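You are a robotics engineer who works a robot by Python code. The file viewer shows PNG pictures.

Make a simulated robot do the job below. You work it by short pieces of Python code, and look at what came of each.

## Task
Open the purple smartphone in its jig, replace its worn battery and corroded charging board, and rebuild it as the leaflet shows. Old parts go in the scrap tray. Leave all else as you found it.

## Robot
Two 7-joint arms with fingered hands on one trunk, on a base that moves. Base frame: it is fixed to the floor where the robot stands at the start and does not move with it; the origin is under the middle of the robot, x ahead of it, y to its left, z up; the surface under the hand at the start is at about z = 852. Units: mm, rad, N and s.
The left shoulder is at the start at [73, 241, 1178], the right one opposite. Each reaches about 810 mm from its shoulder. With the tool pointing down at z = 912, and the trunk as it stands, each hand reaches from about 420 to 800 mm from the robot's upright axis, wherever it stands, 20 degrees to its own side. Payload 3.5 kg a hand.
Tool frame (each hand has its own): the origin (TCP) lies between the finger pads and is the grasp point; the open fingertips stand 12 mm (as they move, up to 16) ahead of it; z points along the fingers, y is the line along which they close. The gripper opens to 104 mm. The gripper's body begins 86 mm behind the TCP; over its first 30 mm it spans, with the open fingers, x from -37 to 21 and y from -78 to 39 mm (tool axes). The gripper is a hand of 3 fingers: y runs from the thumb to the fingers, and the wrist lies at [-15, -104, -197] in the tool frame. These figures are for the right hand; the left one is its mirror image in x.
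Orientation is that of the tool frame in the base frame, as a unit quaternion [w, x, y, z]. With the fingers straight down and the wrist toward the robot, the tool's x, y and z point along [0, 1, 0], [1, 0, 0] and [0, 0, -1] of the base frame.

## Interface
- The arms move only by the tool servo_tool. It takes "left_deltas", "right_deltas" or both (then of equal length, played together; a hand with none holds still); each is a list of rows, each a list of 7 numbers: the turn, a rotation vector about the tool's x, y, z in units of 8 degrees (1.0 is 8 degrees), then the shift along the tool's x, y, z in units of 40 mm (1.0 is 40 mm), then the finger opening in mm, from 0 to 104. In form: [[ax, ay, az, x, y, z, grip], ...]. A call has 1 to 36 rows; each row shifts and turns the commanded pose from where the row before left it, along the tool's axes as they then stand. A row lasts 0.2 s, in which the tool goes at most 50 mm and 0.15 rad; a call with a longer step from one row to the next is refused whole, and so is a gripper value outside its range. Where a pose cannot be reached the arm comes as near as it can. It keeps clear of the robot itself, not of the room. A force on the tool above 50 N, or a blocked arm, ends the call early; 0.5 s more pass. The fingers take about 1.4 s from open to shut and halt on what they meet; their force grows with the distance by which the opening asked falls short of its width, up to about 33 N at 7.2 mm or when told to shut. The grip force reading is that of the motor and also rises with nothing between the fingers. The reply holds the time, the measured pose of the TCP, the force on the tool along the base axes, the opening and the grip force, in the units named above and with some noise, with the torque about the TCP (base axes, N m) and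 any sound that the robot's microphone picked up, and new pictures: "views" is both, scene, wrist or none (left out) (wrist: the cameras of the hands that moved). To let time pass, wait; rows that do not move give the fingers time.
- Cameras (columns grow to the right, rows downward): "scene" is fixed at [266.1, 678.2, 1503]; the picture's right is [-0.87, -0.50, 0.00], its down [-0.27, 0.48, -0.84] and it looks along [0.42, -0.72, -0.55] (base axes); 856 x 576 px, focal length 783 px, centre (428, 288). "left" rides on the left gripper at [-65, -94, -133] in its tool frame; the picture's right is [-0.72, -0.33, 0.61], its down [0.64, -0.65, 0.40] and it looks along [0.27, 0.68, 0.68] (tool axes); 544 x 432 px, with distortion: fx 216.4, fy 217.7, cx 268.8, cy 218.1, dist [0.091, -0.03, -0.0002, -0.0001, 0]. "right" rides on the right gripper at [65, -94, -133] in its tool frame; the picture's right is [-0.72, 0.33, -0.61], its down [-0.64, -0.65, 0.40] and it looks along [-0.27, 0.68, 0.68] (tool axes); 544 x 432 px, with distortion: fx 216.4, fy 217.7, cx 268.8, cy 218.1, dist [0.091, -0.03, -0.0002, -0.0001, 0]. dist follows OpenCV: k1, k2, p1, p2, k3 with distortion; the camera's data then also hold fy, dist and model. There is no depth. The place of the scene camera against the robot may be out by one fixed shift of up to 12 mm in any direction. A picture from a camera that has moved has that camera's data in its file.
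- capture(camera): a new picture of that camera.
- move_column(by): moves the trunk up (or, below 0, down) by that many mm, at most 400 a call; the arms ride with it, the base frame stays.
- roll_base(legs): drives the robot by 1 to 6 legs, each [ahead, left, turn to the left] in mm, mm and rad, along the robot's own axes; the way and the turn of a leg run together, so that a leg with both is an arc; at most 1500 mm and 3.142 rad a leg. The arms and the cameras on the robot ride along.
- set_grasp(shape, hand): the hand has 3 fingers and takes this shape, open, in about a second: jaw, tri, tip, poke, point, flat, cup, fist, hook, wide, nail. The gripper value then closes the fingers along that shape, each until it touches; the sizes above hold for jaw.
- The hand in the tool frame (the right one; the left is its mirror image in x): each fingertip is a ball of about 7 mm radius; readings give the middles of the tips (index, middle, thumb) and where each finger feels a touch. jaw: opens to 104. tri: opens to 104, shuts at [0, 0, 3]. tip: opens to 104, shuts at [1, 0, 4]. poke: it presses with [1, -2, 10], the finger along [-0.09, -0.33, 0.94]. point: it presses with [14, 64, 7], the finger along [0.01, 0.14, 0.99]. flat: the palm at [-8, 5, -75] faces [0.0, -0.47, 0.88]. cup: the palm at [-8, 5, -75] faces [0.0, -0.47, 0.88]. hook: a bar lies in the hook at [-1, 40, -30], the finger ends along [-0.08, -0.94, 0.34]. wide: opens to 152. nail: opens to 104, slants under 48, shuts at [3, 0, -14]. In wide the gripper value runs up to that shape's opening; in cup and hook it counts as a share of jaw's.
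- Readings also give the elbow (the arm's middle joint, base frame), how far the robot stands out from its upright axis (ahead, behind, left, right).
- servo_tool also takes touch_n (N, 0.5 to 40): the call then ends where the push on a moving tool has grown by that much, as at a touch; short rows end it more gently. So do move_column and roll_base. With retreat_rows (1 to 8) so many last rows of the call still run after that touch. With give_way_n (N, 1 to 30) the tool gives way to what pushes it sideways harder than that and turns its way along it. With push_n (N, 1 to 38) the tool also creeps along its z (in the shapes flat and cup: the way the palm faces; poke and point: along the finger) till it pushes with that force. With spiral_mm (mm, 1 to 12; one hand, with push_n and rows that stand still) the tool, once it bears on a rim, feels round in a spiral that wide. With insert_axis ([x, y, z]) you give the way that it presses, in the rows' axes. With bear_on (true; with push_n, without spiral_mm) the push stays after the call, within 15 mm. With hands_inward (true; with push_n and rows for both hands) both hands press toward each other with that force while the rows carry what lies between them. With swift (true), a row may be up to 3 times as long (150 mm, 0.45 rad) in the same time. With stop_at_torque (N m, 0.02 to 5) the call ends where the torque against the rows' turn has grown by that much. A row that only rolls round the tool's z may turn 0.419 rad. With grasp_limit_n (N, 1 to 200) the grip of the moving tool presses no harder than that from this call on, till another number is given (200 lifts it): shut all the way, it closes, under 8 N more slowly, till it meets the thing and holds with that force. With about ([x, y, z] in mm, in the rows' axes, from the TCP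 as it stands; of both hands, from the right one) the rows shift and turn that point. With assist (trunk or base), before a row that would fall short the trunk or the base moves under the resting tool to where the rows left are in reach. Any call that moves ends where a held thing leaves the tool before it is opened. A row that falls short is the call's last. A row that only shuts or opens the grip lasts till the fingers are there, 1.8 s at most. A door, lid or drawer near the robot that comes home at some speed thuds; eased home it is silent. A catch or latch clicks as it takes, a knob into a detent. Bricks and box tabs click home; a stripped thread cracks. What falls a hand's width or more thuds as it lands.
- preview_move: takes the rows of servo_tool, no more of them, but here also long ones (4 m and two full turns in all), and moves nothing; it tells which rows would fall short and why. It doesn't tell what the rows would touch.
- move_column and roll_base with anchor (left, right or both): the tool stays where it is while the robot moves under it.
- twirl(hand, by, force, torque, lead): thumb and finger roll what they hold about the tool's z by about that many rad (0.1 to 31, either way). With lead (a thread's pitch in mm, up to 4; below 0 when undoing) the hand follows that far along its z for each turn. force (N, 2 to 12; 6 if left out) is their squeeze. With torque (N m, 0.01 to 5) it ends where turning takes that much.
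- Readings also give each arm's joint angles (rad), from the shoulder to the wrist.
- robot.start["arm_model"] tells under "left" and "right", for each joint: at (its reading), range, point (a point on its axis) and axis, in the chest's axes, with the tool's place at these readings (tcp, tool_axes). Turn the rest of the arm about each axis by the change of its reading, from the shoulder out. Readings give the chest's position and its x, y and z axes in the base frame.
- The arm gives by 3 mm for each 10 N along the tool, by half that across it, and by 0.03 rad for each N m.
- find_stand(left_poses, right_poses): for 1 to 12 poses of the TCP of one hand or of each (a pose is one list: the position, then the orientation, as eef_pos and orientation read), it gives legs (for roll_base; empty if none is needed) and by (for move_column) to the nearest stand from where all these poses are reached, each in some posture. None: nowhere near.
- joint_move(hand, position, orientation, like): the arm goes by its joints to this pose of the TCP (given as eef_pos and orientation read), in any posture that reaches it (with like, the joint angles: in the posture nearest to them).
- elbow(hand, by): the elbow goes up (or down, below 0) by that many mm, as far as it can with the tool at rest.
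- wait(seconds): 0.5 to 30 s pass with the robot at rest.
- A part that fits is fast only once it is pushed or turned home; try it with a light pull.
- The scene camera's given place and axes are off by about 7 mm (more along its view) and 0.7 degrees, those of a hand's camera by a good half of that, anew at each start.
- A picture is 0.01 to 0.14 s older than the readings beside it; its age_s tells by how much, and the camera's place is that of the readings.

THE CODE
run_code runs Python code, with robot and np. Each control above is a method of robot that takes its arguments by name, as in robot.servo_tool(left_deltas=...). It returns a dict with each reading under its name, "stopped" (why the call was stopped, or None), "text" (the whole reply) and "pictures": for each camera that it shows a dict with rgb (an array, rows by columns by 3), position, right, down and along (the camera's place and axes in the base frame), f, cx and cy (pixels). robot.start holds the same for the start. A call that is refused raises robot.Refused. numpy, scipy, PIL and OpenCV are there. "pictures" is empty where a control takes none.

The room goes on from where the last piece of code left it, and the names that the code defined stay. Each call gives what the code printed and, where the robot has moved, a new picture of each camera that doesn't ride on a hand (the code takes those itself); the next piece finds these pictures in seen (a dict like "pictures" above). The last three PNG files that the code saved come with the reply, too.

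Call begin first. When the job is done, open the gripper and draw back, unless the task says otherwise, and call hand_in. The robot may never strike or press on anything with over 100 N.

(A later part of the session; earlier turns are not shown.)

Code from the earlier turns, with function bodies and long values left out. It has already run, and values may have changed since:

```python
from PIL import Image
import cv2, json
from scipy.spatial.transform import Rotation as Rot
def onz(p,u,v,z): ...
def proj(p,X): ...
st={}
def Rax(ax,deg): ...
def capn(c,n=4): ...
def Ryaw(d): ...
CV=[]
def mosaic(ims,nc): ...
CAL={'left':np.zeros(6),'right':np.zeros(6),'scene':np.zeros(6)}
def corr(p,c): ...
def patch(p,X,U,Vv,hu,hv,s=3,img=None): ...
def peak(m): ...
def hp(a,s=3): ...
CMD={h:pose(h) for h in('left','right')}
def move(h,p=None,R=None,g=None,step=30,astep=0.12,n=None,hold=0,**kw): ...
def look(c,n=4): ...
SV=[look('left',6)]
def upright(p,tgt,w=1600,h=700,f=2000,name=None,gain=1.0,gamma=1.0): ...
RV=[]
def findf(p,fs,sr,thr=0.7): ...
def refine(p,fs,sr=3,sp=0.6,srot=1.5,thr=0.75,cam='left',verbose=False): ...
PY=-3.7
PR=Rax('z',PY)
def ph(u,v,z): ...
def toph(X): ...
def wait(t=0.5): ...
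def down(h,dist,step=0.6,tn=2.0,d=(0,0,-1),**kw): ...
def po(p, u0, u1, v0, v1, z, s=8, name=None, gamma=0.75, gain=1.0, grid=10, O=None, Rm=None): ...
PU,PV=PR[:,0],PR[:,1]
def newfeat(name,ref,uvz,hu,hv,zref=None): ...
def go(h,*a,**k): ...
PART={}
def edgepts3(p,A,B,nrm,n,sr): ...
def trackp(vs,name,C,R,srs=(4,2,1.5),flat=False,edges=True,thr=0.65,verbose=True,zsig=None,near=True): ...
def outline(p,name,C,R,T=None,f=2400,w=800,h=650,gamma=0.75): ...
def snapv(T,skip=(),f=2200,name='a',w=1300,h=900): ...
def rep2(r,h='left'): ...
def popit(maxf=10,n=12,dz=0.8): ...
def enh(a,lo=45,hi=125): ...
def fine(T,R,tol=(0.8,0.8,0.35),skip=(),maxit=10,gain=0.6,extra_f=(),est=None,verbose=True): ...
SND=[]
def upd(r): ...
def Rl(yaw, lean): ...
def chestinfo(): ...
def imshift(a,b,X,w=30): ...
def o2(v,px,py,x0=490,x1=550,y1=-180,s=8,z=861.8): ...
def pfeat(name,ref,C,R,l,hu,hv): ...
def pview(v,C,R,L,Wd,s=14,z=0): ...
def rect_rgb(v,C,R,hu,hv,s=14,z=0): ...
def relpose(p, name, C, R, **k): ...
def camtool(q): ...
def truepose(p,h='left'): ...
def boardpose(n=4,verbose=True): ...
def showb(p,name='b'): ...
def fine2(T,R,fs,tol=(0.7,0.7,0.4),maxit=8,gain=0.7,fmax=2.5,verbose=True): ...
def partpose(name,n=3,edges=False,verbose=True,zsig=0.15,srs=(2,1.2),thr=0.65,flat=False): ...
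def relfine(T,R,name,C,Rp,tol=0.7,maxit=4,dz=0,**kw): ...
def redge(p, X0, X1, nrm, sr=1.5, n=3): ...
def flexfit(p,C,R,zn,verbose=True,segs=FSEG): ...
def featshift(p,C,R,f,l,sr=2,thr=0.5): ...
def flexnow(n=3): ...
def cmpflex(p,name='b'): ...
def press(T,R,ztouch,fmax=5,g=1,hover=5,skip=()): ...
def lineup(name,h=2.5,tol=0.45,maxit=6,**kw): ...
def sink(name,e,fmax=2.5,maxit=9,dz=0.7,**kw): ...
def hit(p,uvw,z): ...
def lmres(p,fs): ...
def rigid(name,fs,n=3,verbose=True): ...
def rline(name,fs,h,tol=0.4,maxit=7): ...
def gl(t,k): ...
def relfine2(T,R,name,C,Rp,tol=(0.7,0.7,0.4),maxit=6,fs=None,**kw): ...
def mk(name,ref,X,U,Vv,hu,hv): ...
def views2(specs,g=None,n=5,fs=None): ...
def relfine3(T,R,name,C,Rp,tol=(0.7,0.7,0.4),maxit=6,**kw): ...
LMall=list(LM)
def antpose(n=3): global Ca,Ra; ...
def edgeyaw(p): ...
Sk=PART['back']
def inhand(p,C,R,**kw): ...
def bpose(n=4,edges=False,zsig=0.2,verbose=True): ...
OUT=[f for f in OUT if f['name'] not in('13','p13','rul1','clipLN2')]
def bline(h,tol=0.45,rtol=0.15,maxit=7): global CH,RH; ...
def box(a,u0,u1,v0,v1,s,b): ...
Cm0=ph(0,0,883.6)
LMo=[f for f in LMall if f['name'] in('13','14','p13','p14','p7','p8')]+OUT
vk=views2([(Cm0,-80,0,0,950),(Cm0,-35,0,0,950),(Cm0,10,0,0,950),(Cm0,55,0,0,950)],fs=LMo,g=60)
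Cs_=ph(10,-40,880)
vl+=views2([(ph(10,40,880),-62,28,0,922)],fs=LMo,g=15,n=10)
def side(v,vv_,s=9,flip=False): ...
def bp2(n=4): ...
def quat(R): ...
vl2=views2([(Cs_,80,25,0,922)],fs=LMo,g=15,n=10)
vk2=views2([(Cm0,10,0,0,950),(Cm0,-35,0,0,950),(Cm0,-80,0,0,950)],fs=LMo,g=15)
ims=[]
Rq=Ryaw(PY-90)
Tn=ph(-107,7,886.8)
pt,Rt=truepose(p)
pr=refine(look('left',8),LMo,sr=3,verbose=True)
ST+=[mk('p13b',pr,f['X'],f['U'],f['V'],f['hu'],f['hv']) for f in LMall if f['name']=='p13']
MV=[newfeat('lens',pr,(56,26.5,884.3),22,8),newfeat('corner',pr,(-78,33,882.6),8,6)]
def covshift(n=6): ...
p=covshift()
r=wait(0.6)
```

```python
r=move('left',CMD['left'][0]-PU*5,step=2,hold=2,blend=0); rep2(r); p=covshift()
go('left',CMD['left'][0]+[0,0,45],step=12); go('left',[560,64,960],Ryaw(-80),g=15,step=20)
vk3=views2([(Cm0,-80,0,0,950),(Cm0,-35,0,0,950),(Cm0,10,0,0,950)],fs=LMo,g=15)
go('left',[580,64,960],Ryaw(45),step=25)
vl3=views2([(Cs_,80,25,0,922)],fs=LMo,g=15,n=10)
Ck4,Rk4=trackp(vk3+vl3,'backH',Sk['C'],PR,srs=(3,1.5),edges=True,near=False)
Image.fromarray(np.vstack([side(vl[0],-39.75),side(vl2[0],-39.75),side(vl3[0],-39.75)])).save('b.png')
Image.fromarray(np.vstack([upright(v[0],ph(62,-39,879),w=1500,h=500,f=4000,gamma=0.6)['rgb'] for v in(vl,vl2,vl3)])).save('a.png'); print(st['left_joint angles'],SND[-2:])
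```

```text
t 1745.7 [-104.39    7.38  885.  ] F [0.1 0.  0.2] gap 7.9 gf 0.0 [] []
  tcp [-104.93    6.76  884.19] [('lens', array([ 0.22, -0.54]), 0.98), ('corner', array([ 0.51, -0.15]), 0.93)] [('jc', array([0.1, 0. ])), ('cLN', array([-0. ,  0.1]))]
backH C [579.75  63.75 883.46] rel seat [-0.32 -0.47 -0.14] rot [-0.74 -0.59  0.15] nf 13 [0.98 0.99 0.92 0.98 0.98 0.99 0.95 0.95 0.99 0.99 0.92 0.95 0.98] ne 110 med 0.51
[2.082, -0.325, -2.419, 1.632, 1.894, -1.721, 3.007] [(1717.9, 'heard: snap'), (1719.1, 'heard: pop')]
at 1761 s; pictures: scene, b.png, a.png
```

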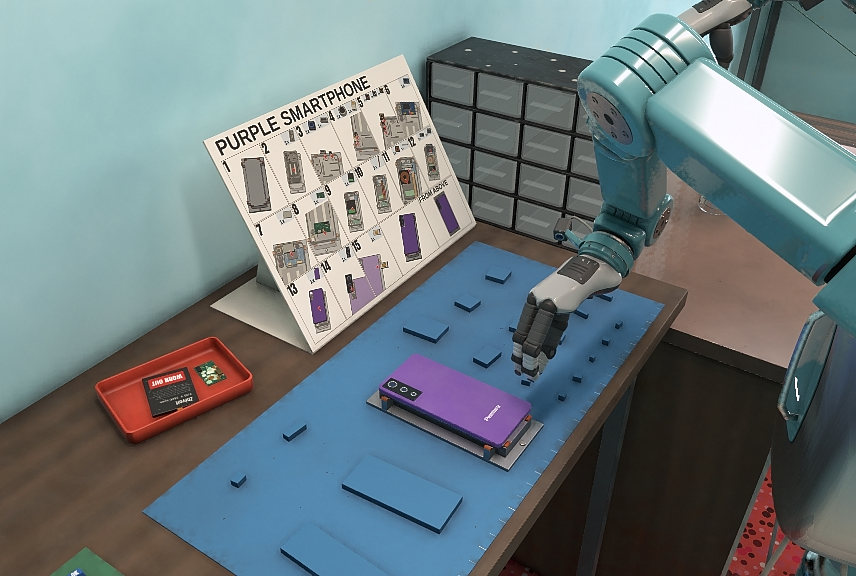

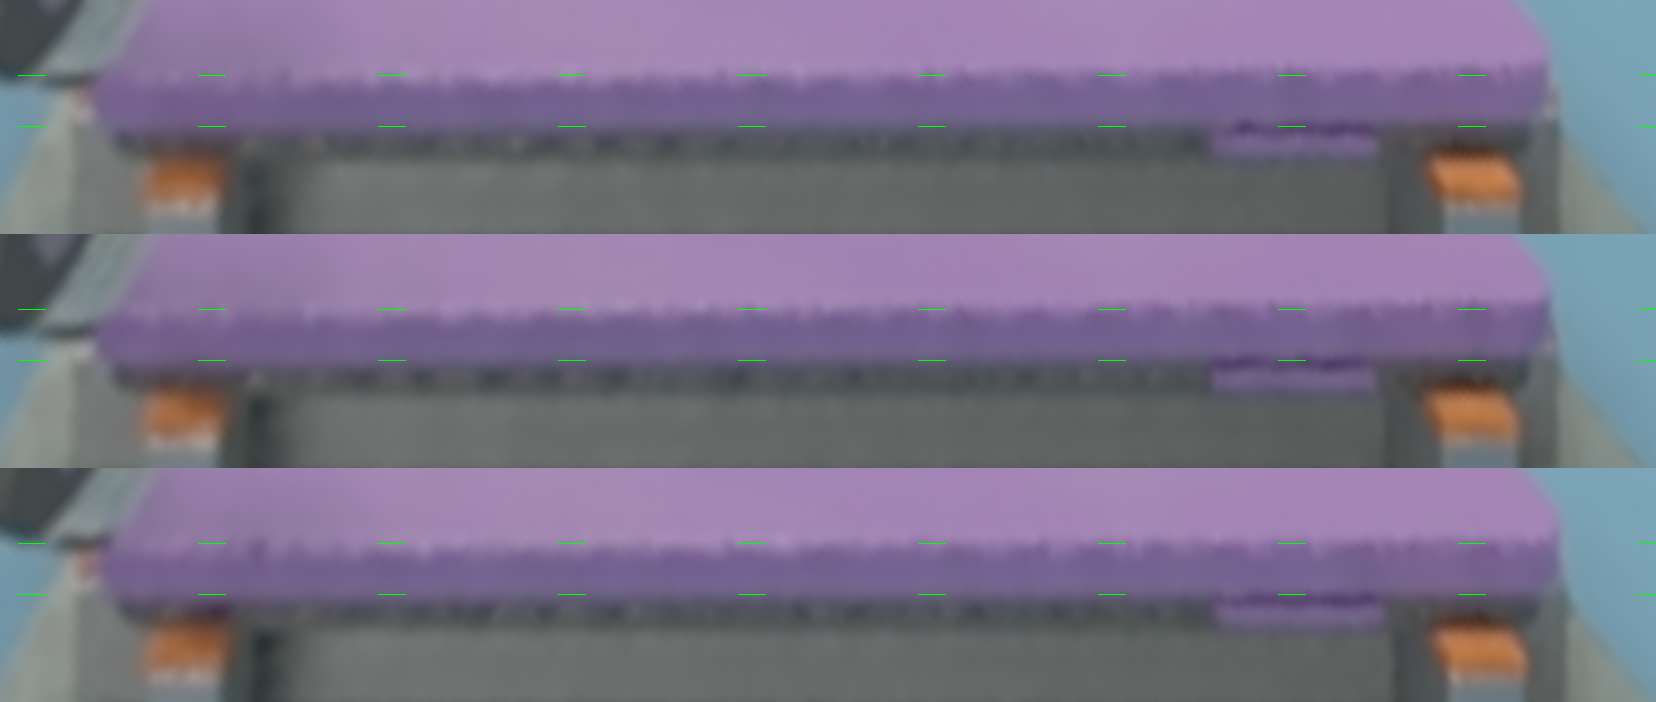

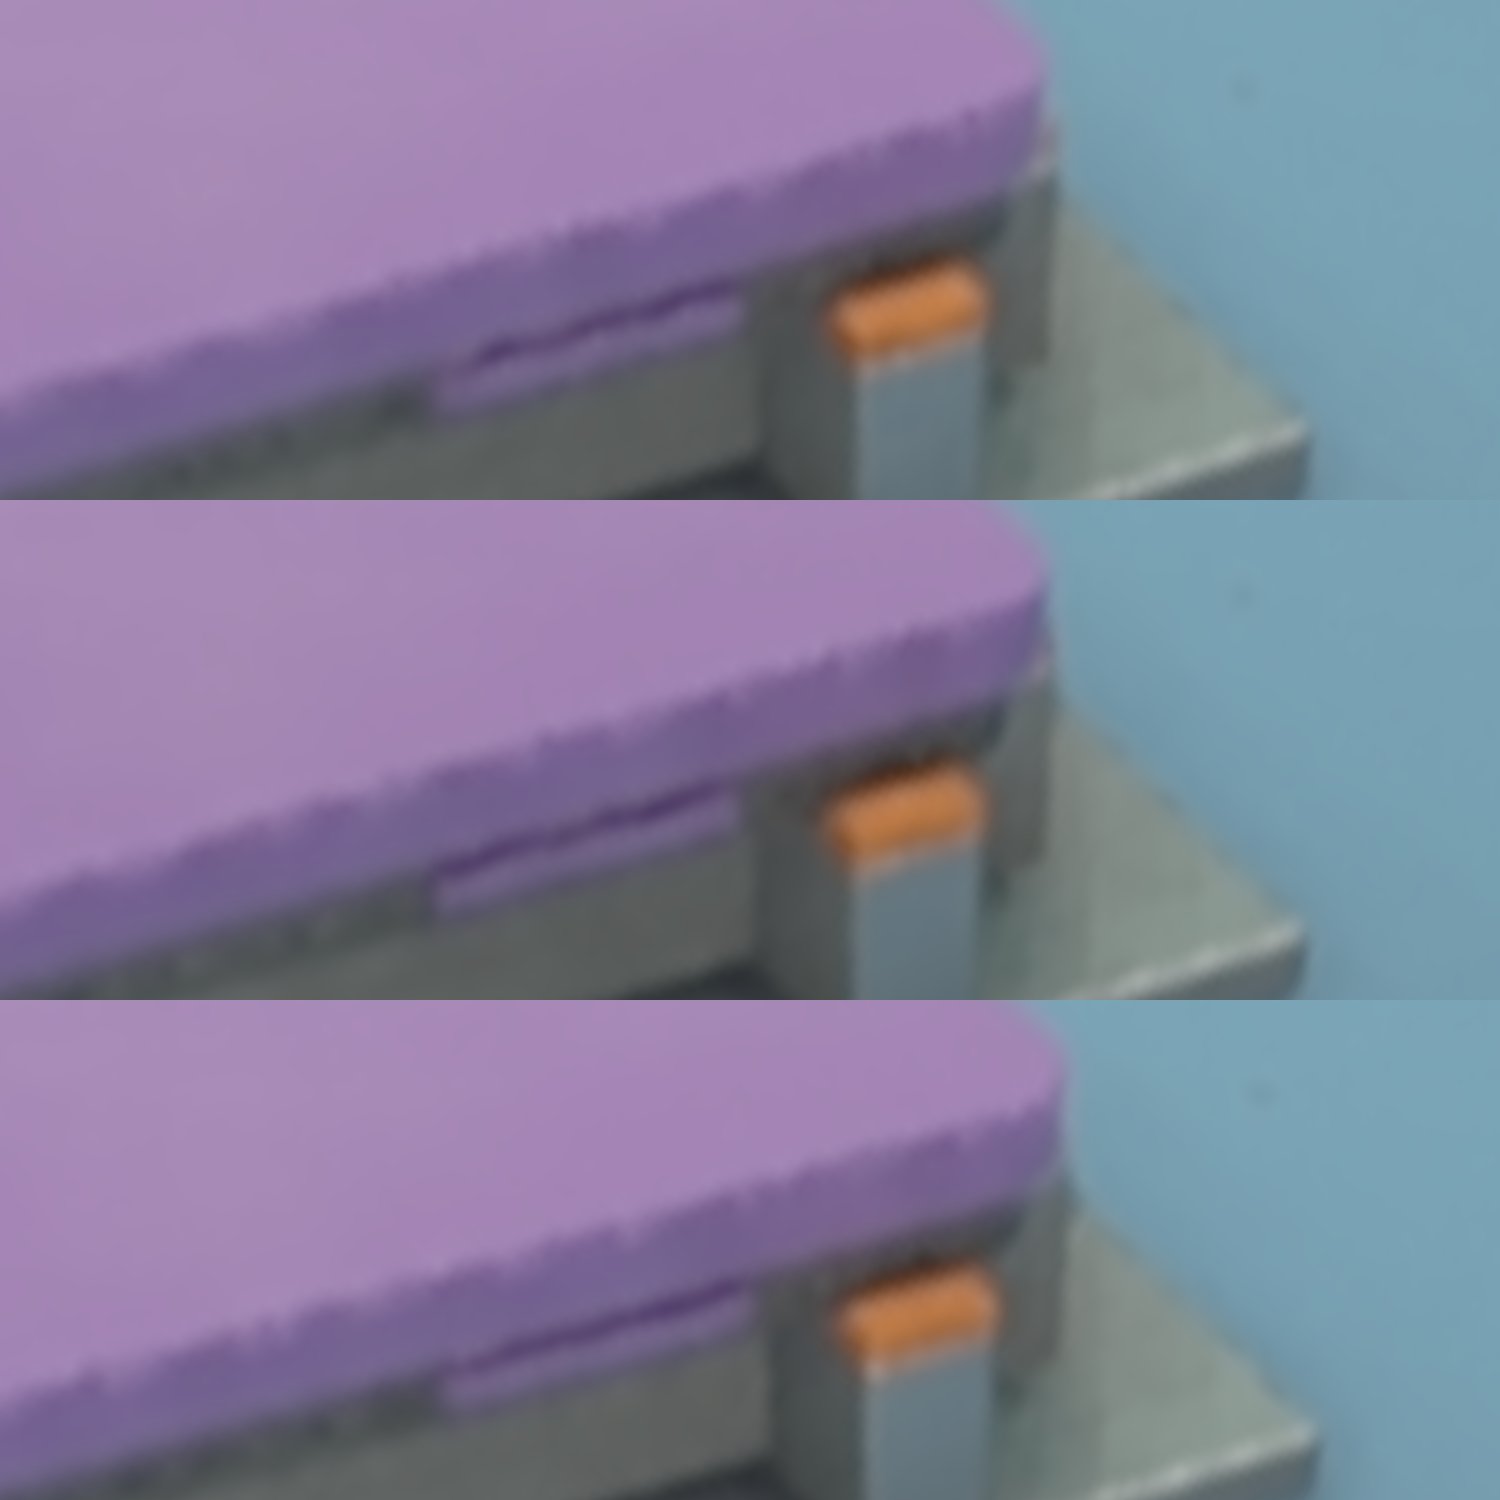

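```python
s0=robot.start['pictures']['scene']; s1=capn('scene',8)
a0=s0['rgb'].astype(np.float32); a1=s1['rgb'].astype(np.float32)
def pshift(a0,a1,x,y,h,w):
    U=8
    A=cv2.resize(a0[y-h-3:y+h+3,x-w-3:x+w+3],None,fx=U,fy=U,interpolation=cv2.INTER_CUBIC)[3*U:-3*U,3*U:-3*U]
    B=cv2.resize(a1[y-h-3:y+h+3,x-w-3:x+w+3],None,fx=U,fy=U,interpolation=cv2.INTER_CUBIC)
    pk=peak(cv2.matchTemplate(B,A,cv2.TM_CCOEFF_NORMED)); return None if not pk else np.round([pk[0]/U-3,pk[1]/U-3,pk[2]],2)
for nm,(x,y,h,w) in dict(lens=(403,390,9,17),logo=(492,413,10,10),farR=(418,358,6,10),farL=(381,389,6,5),nearR=(528,405,6,6),nearL=(501,442,5,8),jigNL=(508,465,7,9),jigFL=(370,402,6,6),rest=(403,480,20,50)).items():
    print(nm,pshift(a0,a1,x,y,h,w))
crop=lambda a:cv2.resize(np.clip(a[345:475,360:550],0,255).astype(np.uint8),None,fx=5,fy=5,interpolation=cv2.INTER_CUBIC)
Image.fromarray(np.vstack([np.hstack([crop(a0),crop(a1)]),np.hstack([crop(128+2*(a1-a0)),crop(a1*0)])])).save('a.png')
names=[]
for k,v in list(globals().items()):
    if isinstance(v,dict) and 'rgb' in v and 'position' in v and v['rgb'].shape[1]==544: names.append(k)
    elif isinstance(v,(list,tuple)) and v and all(isinstance(x,dict) and 'rgb' in x for x in v): names.append(k+'[%d]'%len(v))
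print(names)
```

```text
lens [ 0.06 -0.17  0.92]
logo [0.04 0.03 0.99]
farR [ 0.51 -0.7   0.41]
farL [ 0.03 -0.32  0.98]
nearR [0.13 0.57 0.73]
nearL [0.01 0.01 0.98]
jigNL [-0.02 -0.01  1.  ]
jigFL [-0.  0.  1.]
rest [-0.02  0.01  0.99]
['p', 'L', 'Rr', 'W[2]', 'q', 'V[2]', 'pr', 'LV[2]', 'CV[12]', 'SV[2]', 'RV[5]', 'CVr[12]', 'COV0', 'COVp', 'IV[12]', 'SV2[4]', 'v', 'AV[13]', 'p1', 'p2', 'vv[4]', 'va[2]', 'OB', 'Wn[2]', 'W2[2]', 'IV2[5]', 'SV3[3]', 'AV2[6]', 'IV3[3]', 'AV3[3]', 'pc', 'VF[4]', 'ref', 'VF2[4]', 'VV[2]', 'VT[2]', 'pTray', 'VB[5]', 'VE[2]', 'VN[3]', 'VN2[3]', 'allv[86]', 'q0', 'VNB[2]', 'VNB2[3]', 'pu', 'vs[3]', 'vs2[3]', 'vs3[2]', 'p_before', 'p0_', 'vseat[1]', 'pa', 'v0', 'va2[3]', 'vin[1]', 'vb[3]', 'vb2[3]', 'pA', 'pB', 'pC', 'vk[4]', 'vl[2]', 'vl2[1]', 'vk2[3]', 'vk3[3]', 'vl3[1]']
at 1761 s; pictures: a.png
```

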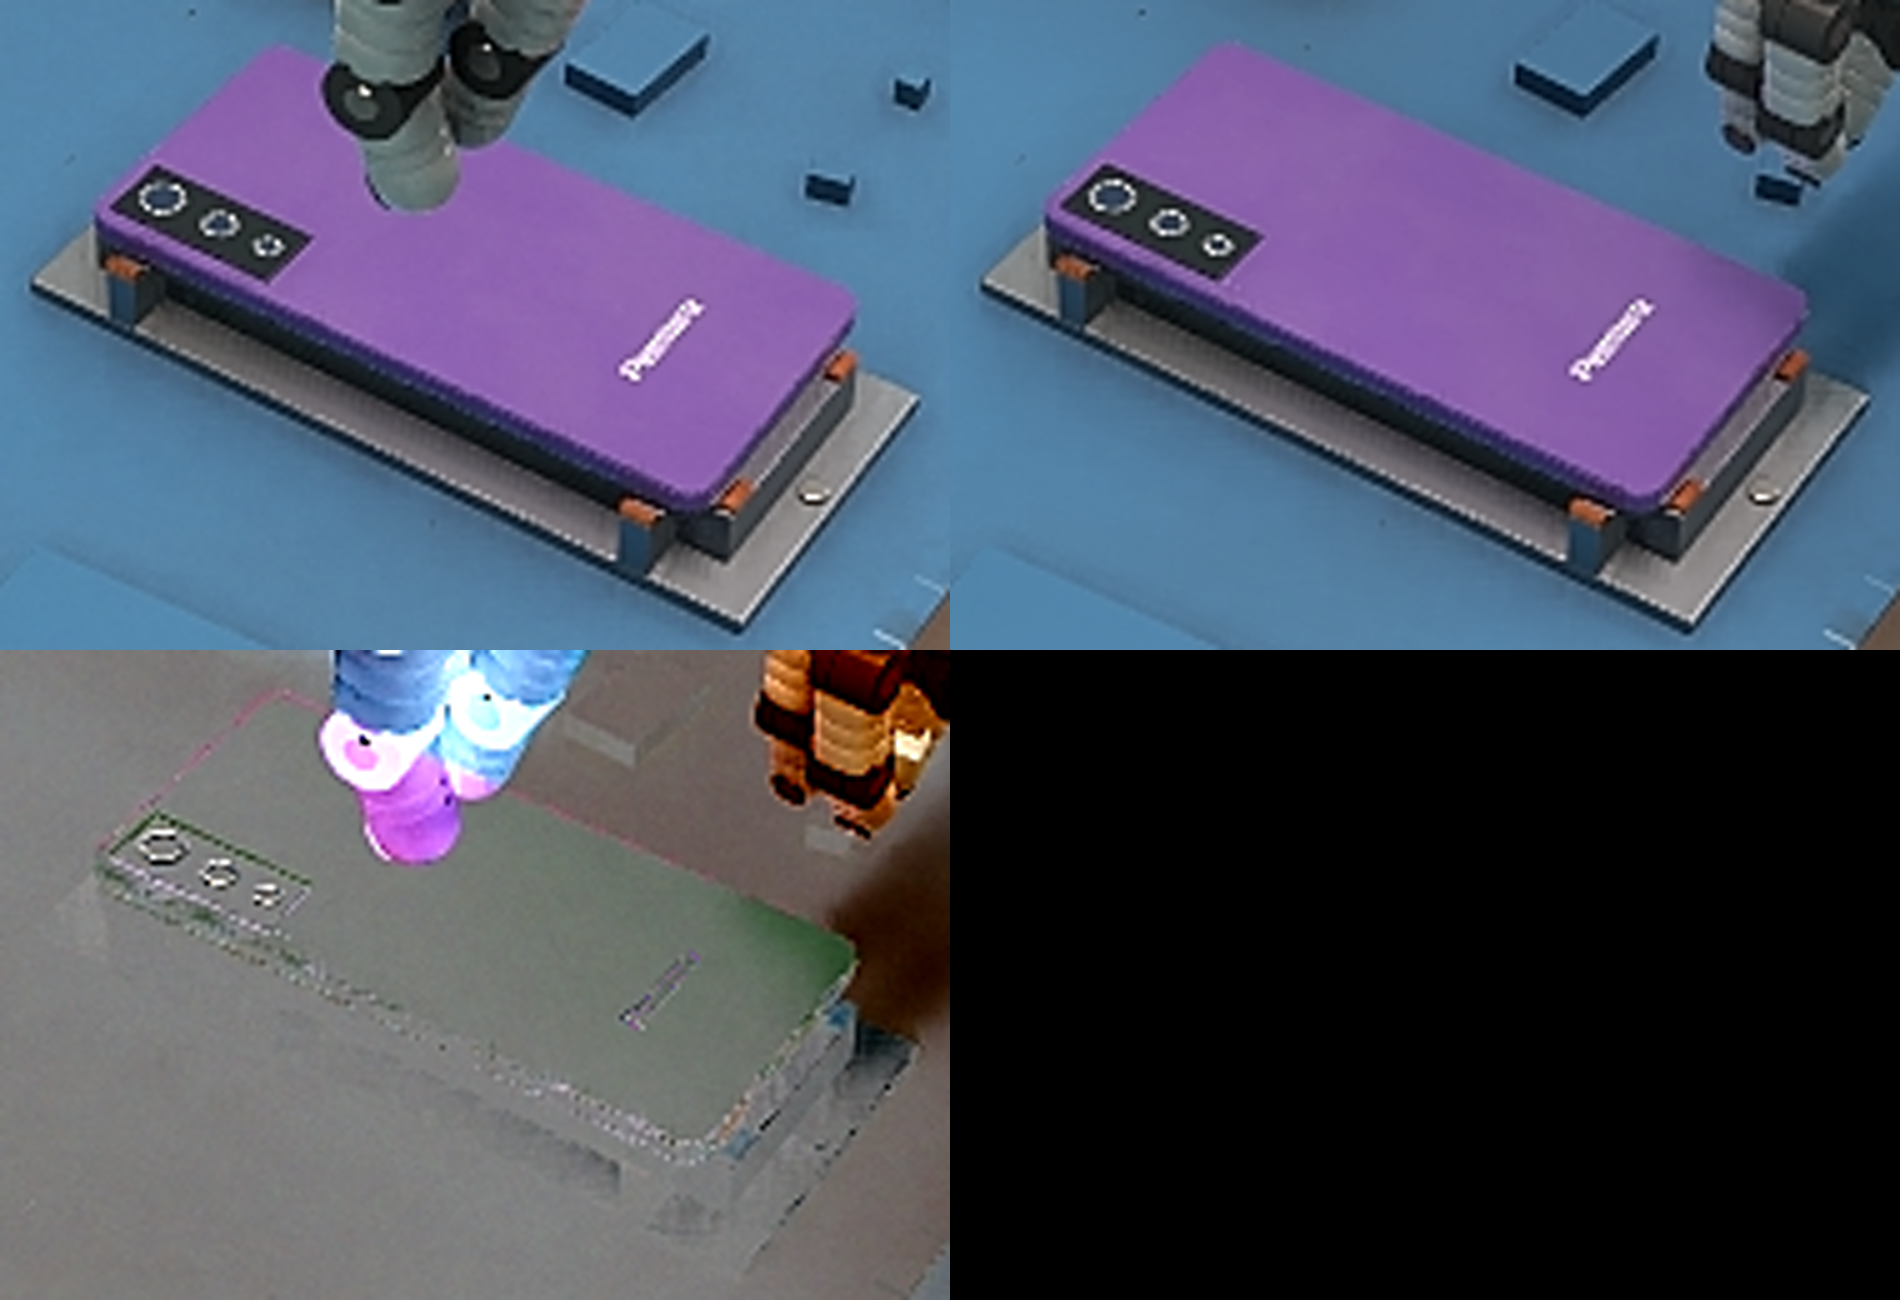

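```python
for nm in('LV','CV','SV','RV','CVr','V','W'):
    for i,v in enumerate(globals()[nm]):
        if v['rgb'].shape[1]!=544: continue
        uv=proj(v,ph(0,0,883)); 
        c=v['rgb'][int(np.clip(uv[1],0,431)),int(np.clip(uv[0],0,543))]
        print(nm,i,toph(v['position']).round(0),uv.round(0),np.round(c),'d' in v)
```

```text
LV 0 [  81. -152.  999.] [-10000. -10000.] [112. 130. 114.] False
LV 1 [  84. -242. 1005.] [-336. 2636.] [23. 43. 48.] False
CV 0 [ -61.  -16. 1062.] [377. 270.] [125.  92. 138.] False
CV 1 [-122.   13. 1054.] [428. 261.] [130.  94. 148.] False
CV 2 [ -37.  -67. 1035.] [398. 288.] [ 94.  66. 113.] False
CV 3 [ -46.   14. 1113.] [335. 259.] [168. 138. 170.] False
CV 4 [ -58.  -58. 1073.] [354. 265.] [111.  80. 130.] False
CV 5 [ -77.   25. 1063.] [362. 253.] [134.  98. 150.] False
CV 6 [-138.   27. 1082.] [413. 248.] [112.  81. 132.] False
CV 7 [  -1.   72. 1066.] [443. 230.] [146. 108. 157.] False
CV 8 [ -22.   -1. 1070.] [431. 241.] [128. 100. 134.] False
CV 9 [  48.   79. 1064.] [443. 203.] [147. 106. 156.] False
CV 10 [  74.  132. 1111.] [372. 196.] [146. 107. 154.] False
CV 11 [-144.   87. 1152.] [334. 233.] [130.  94. 150.] False
SV 0 [-18. 212. 950.] [351. 223.] [124.  89. 142.] False
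SV 1 [-73. 196. 921.] [350. 228.] [132. 100. 151.] False
RV 0 [-179. -195. 1160.] [154. 137.] [142.  98. 163.] False
RV 1 [ -81.  -61. 1081.] [127. 210.] [149. 104. 168.] False
RV 2 [ -14. -156. 1085.] [153. 169.] [147. 100. 165.] False
RV 3 [ -37. -217. 1051.] [155. 217.] [149. 103. 170.] False
RV 4 [  12. -221.  954.] [149. 199.] [157. 122. 178.] False
CVr 0 [ -59.  -16. 1062.] [378. 270.] [125.  92. 138.] False
CVr 1 [-121.   12. 1054.] [427. 260.] [130.  94. 148.] False
CVr 2 [ -34.  -67. 1034.] [401. 292.] [ 96.  68. 114.] False
CVr 3 [ -44.   13. 1113.] [335. 260.] [170. 140. 171.] False
CVr 4 [ -56.  -59. 1073.] [354. 265.] [111.  81. 130.] False
CVr 5 [ -75.   23. 1063.] [362. 254.] [133.  98. 149.] False
CVr 6 [-138.   24. 1083.] [412. 248.] [112.  81. 132.] False
CVr 7 [  -1.   70. 1067.] [444. 232.] [146. 107. 157.] False
CVr 8 [ -23.   -2. 1070.] [430. 241.] [128. 100. 134.] False
CVr 9 [  47.   76. 1063.] [444. 204.] [147. 107. 156.] False
CVr 10 [  73.  131. 1112.] [372. 196.] [146. 107. 154.] False
CVr 11 [-143.   85. 1152.] [334. 233.] [130.  94. 150.] False
V 0 [ -71.   14. 1038.] [379. 233.] [167. 118.  76.] True
V 1 [ -12.   75. 1038.] [393. 219.] [162. 108.  60.] True
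W 0 [  57.   63. 1033.] [965. 429.] [ 73. 115. 137.] True
W 1 [-14. 143. 981.] [616. 100.] [203. 124.  44.] True
at 1761 s; pictures: none, as the robot has not moved
```

```python
Image.fromarray(np.vstack([side(RV[4],-39.75),side(RV[3],-39.75),side(vl3[0],-39.75),side(SV[0],39.75),side(SV[1],39.75),side(vl[1],39.75)])).save('b.png')
for i in (0,5,7,9,10):
    v=refine(corr(CV[i],CAL['left']),LMo,sr=4); print(i,[f['name'] for f,_,_ in findf(v,LMo,2,0.75)])
vo=[refine(corr(CV[i],CAL['left']),LMo,sr=4) for i in range(12)]; vo=[v for v in vo if 'd' in v]
_=trackp(vo,'backH',Sk['C'],PR,srs=(3,1.5),edges=True,near=False)
```

```text
0 ['13', '14', 'p13', 'p14', 'p7']
5 ['13', '14', 'p13', 'p14', 'p7', 'p8', 'rsC']
7 ['rsA', 'rsC', 'rsE', 'rsF']
9 ['13', 'rsA', 'rsB', 'rsC', 'rsD', 'rsE', 'rsF']
10 ['13', '14', 'p13', 'p7', 'jigC', 'rul2', 'rul3', 'rsA', 'rsB', 'rsC', 'rsD', 'rsE']
backH C [579.85  63.89 883.41] rel seat [-0.23 -0.33 -0.19] rot [-0.34 -0.18  0.17] nf 40 [0.95 0.88 0.95 0.96 0.98 0.97 0.94 0.96 0.98 0.97 0.95 0.95 0.93 0.95 0.96 0.95 0.99 0.99 0.96 0.96 0.96 0.98 0.8  0.96 0.98 0.99 0.94 0.92 0.96 0.96 0.96
 0.94 0.97 0.98 0.97 0.97 0.96 0.98 0.9  0.9 ] ne 302 med 0.84
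at 1761 s; pictures: b.png
```

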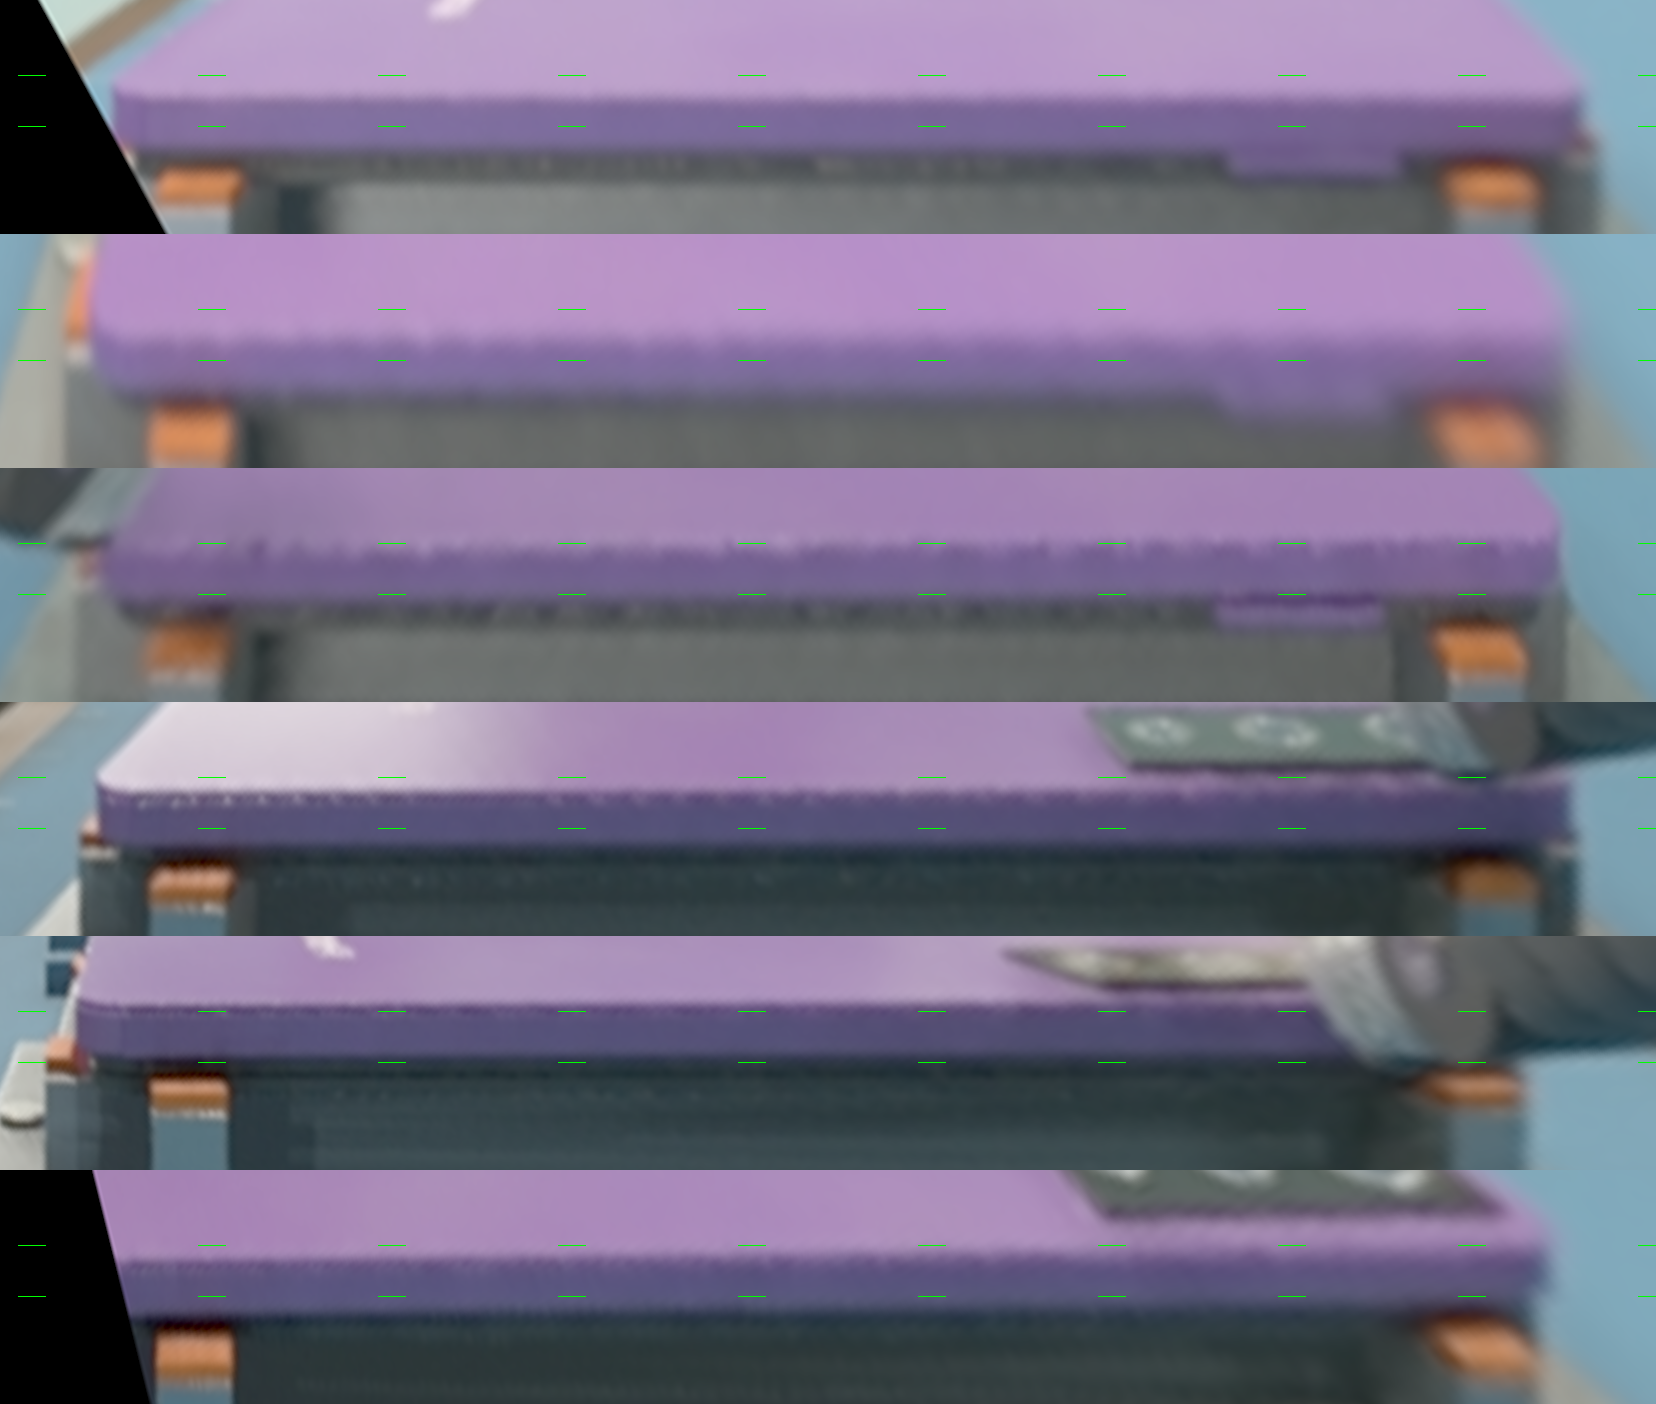

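```python
go('left',CMD['left'][0]+[0,0,25],step=15); go('left',[580,64,960],Ryaw(40),step=25); go('left',[580,64,950],Ryaw(-30),step=25)
Rq=Ryaw(PY-90); T=ph(0.7,0.6,883.9)
go('left',T+[0,0,40],Rq,g=96,step=20,hold=2); print(st['left_joint angles'])
go('left',T+[0,0,16],step=10,hold=2)
p=fine2(T+[0,0,16],Rq,OUT,tol=(1.2,1.0,1.5),maxit=3)
r=down('left',15.5,step=1.5,tn=2.0,blend=0); rep2(r)
p=fine2(T,Rq,OUT,tol=(1.5,0.6,0.5),maxit=6)
n0=len(SND)
r=move('left',g=60,hold=3,blend=0,grasp_limit_n=15); rep2(r)
pt,Rt=truepose(refine(look('left',4),OUT,sr=3)); CH,RH=Rt.T@(Ck4-pt),Rt.T@Rk4
p,e,rot,C2,R2=bpose(4)
for k in range(4):
    r=move('left',CMD['left'][0]+[0,0,2],step=1,hold=2,blend=0); rep2(r); p,e,rot,C2,R2=bpose(2)
    if r['stopped'] or np.linalg.norm(r['left_mean force'])>2.5 or len(SND)>n0: break
Image.fromarray(outline(p,'backH',C2,R2,T=C2+R2@[-25,0,0],w=1600,h=1100,f=1100)).save('b.png')
```

```text
[1.768, 0.815, -1.854, 1.597, 2.201, -0.96, -1.124]
  e(tool) [-0.24 -0.32 -0.18] lm [ 0.25 -0.16 -0.11]
t 1772.2 [  0.71  -0.15 883.8 ] F [-0.4 -0.5 -0.2] gap 96.5 gf 0.1 [] []
  e(tool) [-0.6  -0.33  1.29] lm [ 0.27 -0.19 -0.14]
  e(tool) [-0.48 -0.42  0.18] lm 
t 1774.5 [  0.15   0.81 883.3 ] F [ 0.4  0.5 -0.2] gap 75.2 gf 15.3 [('idx', [-6.3, 39.9, 4.2]), ('mid', [10.5, 39.9, 3.9]), ('thb', [-0.1, -39.4, 3.3])] []
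  tcp [  0.69   0.74 883.88] rel seat [-0.01 -0.54 -0.06] rot [-0.23 -0.69  0.29] lm
t 1775.4 [  0.55   0.74 886.  ] F [-1.6  1.7 -0.3] gap 74.9 gf 15.0 [('idx', [-6.0, 39.9, 4.7]), ('mid', [10.0, 39.5, 4.5]), ('thb', [-0.1, -40.2, 2.4])] []
  tcp [  0.82   0.27 885.73] rel seat [-0.47 -1.15  1.73] rot [-0.91 -2.07  0.08] lm
t 1776.3 [ -0.32   0.28 887.1 ] F [-1.4  1.9 -0.4] gap 74.8 gf 15.4 [('idx', [-6.4, 39.2, 4.3]), ('mid', [11.0, 39.7, 3.7]), ('thb', [0.5, -40.4, 3.3])] []
  tcp [  0.7    0.05 888.02] rel seat [-0.8  -1.03  4.08] rot [ 0.3  -3.07 -0.22] lm
t 1777.2 [ -0.19  -0.11 889.3 ] F [-0.9  1.4 -0.3] gap 75.0 gf 14.3 [('idx', [-5.5, 39.9, 3.8]), ('mid', [11.0, 40.3, 3.9]), ('thb', [0.7, -38.3, 2.9])] []
  tcp [ -0.11  -0.18 889.61] rel seat [-1.44 -0.43  5.59] rot [ 2.03 -2.34 -0.66] lm
t 1778.1 [ -0.16   0.89 890.7 ] F [-0.4  0.4  0.1] gap 75.1 gf 15.3 [('idx', [-5.7, 40.1, 3.8]), ('mid', [11.2, 40.0, 3.8]), ('thb', [0.8, -38.9, 3.1])] []
not found
  tcp [ -0.39   0.01 891.6 ] rel seat [-1.4  -1.2   7.58] rot [-0.75 -0.6   0.13] lm
at 1778 s; pictures: scene, b.png
```

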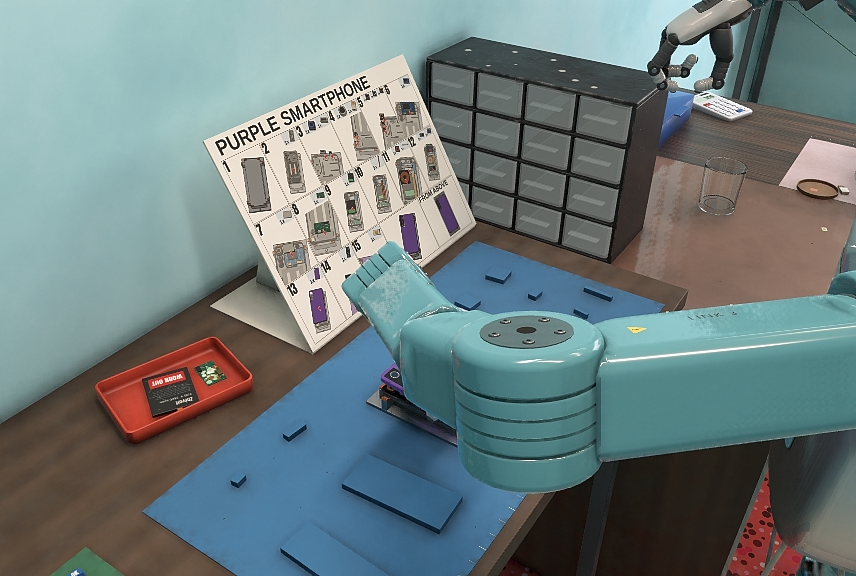

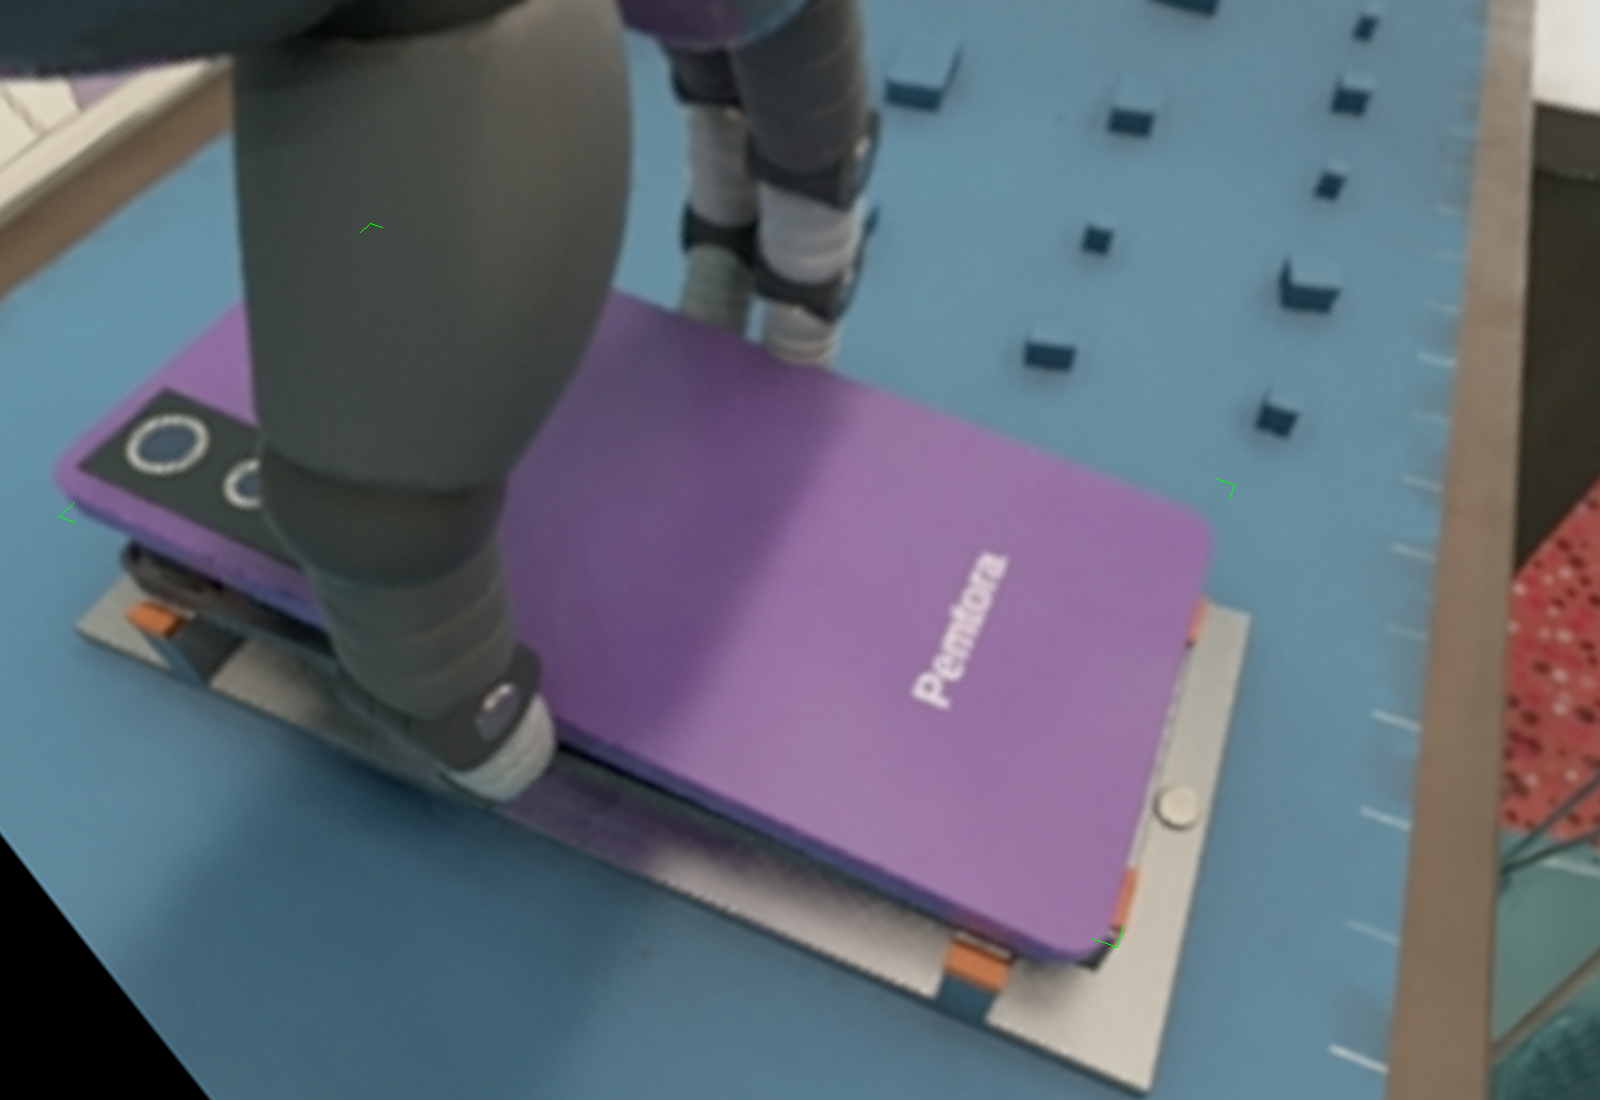

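```python
def bfit(n=4,pitches=(-8,-6,-4,-2,0)):
    global CH,RH
    p=refine(look('left',n),OUT,sr=3); pt,Rt=truepose(p); best=None
    for a in pitches:
        Ri=Rt@RH@Rax('y',a); Ci=pt+Rt@CH; sc=0
        for f,l,U,Vv in PART['backH']['fs'][:3]:
            Tm,_=patch(f['refp'],f['X'],f['U'],f['V'],f['hu']+6,f['hv']+6,3);Tm=hp(Tm)[18:-18,18:-18]
            I,_=patch(p,Ci+Ri@l,Ri@U,Ri@Vv,f['hu']+2,f['hv']+2,3); sc+=cv2.matchTemplate(hp(I),Tm,cv2.TM_CCOEFF_NORMED).max()
        if best is None or sc>best[0]: best=(sc,Ci,Ri,a)
    C2,R2=trackp([p],'backH',best[1],best[2],srs=(3,1.5),edges=True,near=False,zsig=0.2,verbose=False)
    RH=Rt.T@R2; CH[:2]=(Rt.T@(C2-pt))[:2]
    print('  tcp',toph(pt),'rel',PR.T@(C2-Sk['C']),'rot',Rot.from_matrix(PR.T@R2).as_euler('xyz',degrees=True),best[3],round(best[0],2)); return p,C2,R2
p,C2,R2=bfit()
for k in range(4):
    r=move('left',CMD['left'][0]+[0,0,2.5]+PR@[-0.25,0.3,0],step=1.3,hold=2,blend=0); rep2(r); p,C2,R2=bfit(2,(-4,-2,0,2))
    if r['stopped'] or np.linalg.norm(r['left_mean force'])>2.5 or len(SND)>n0: break
Image.fromarray(outline(p,'backH',C2,R2,T=C2+R2@[-25,0,0],w=1600,h=1100,f=1100)).save('b.png')
```

```text
tcp [ -0.39   0.01 891.6 ] rel [-1.71 -1.64  7.57] rot [ 0.24 -5.76 -0.58] -6 2.95
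t 1779.0 [ -1.32   1.82 892.5 ] F [-0.2  0.6 -0.2] gap 75.0 gf 15.0 [('idx', [-5.8, 39.5, 3.9]), ('mid', [11.7, 39.8, 3.9]), ('thb', [0.4, -39.2, 3.3])] []
  tcp [ -0.48   1.09 894.12] rel [-1.45 -0.85 10.24] rot [ 0.4  -1.43 -0.21] 2 2.88
t 1779.9 [ -1.53   1.91 895.1 ] F [-0.   0.5 -0.2] gap 74.5 gf 14.9 [('idx', [-5.6, 40.0, 4.2]), ('mid', [10.9, 40.0, 3.3]), ('thb', [-0.7, -38.3, 1.8])] []
  tcp [ -0.55   1.18 896.57] rel [-1.96 -0.9  12.69] rot [ 0.49 -1.4   0.41] 0 2.96
t 1780.8 [ -0.26   0.89 898.5 ] F [ 0.1  0.4 -1. ] gap 74.5 gf 15.0 [('idx', [-6.4, 40.1, 4.1]), ('mid', [10.8, 39.8, 4.3]), ('thb', [0.1, -39.0, 1.3])] []
  tcp [  0.07   0.41 899.54] rel [-1.34 -1.63 15.73] rot [ 0.38 -1.37  0.41] 0 2.94
t 1781.9 [  0.19   0.21 900.9 ] F [ 0.1  0.  -0.5] gap 74.4 gf 15.5 [('idx', [-6.3, 40.1, 3.3]), ('mid', [11.4, 40.5, 4.0]), ('thb', [-0.3, -39.2, 2.0])] []
  tcp [  0.09   0.31 902.1 ] rel [-1.29 -1.74 18.25] rot [ 0.35 -1.35  0.42] 0 2.93
at 1782 s; pictures: scene, b.png
```

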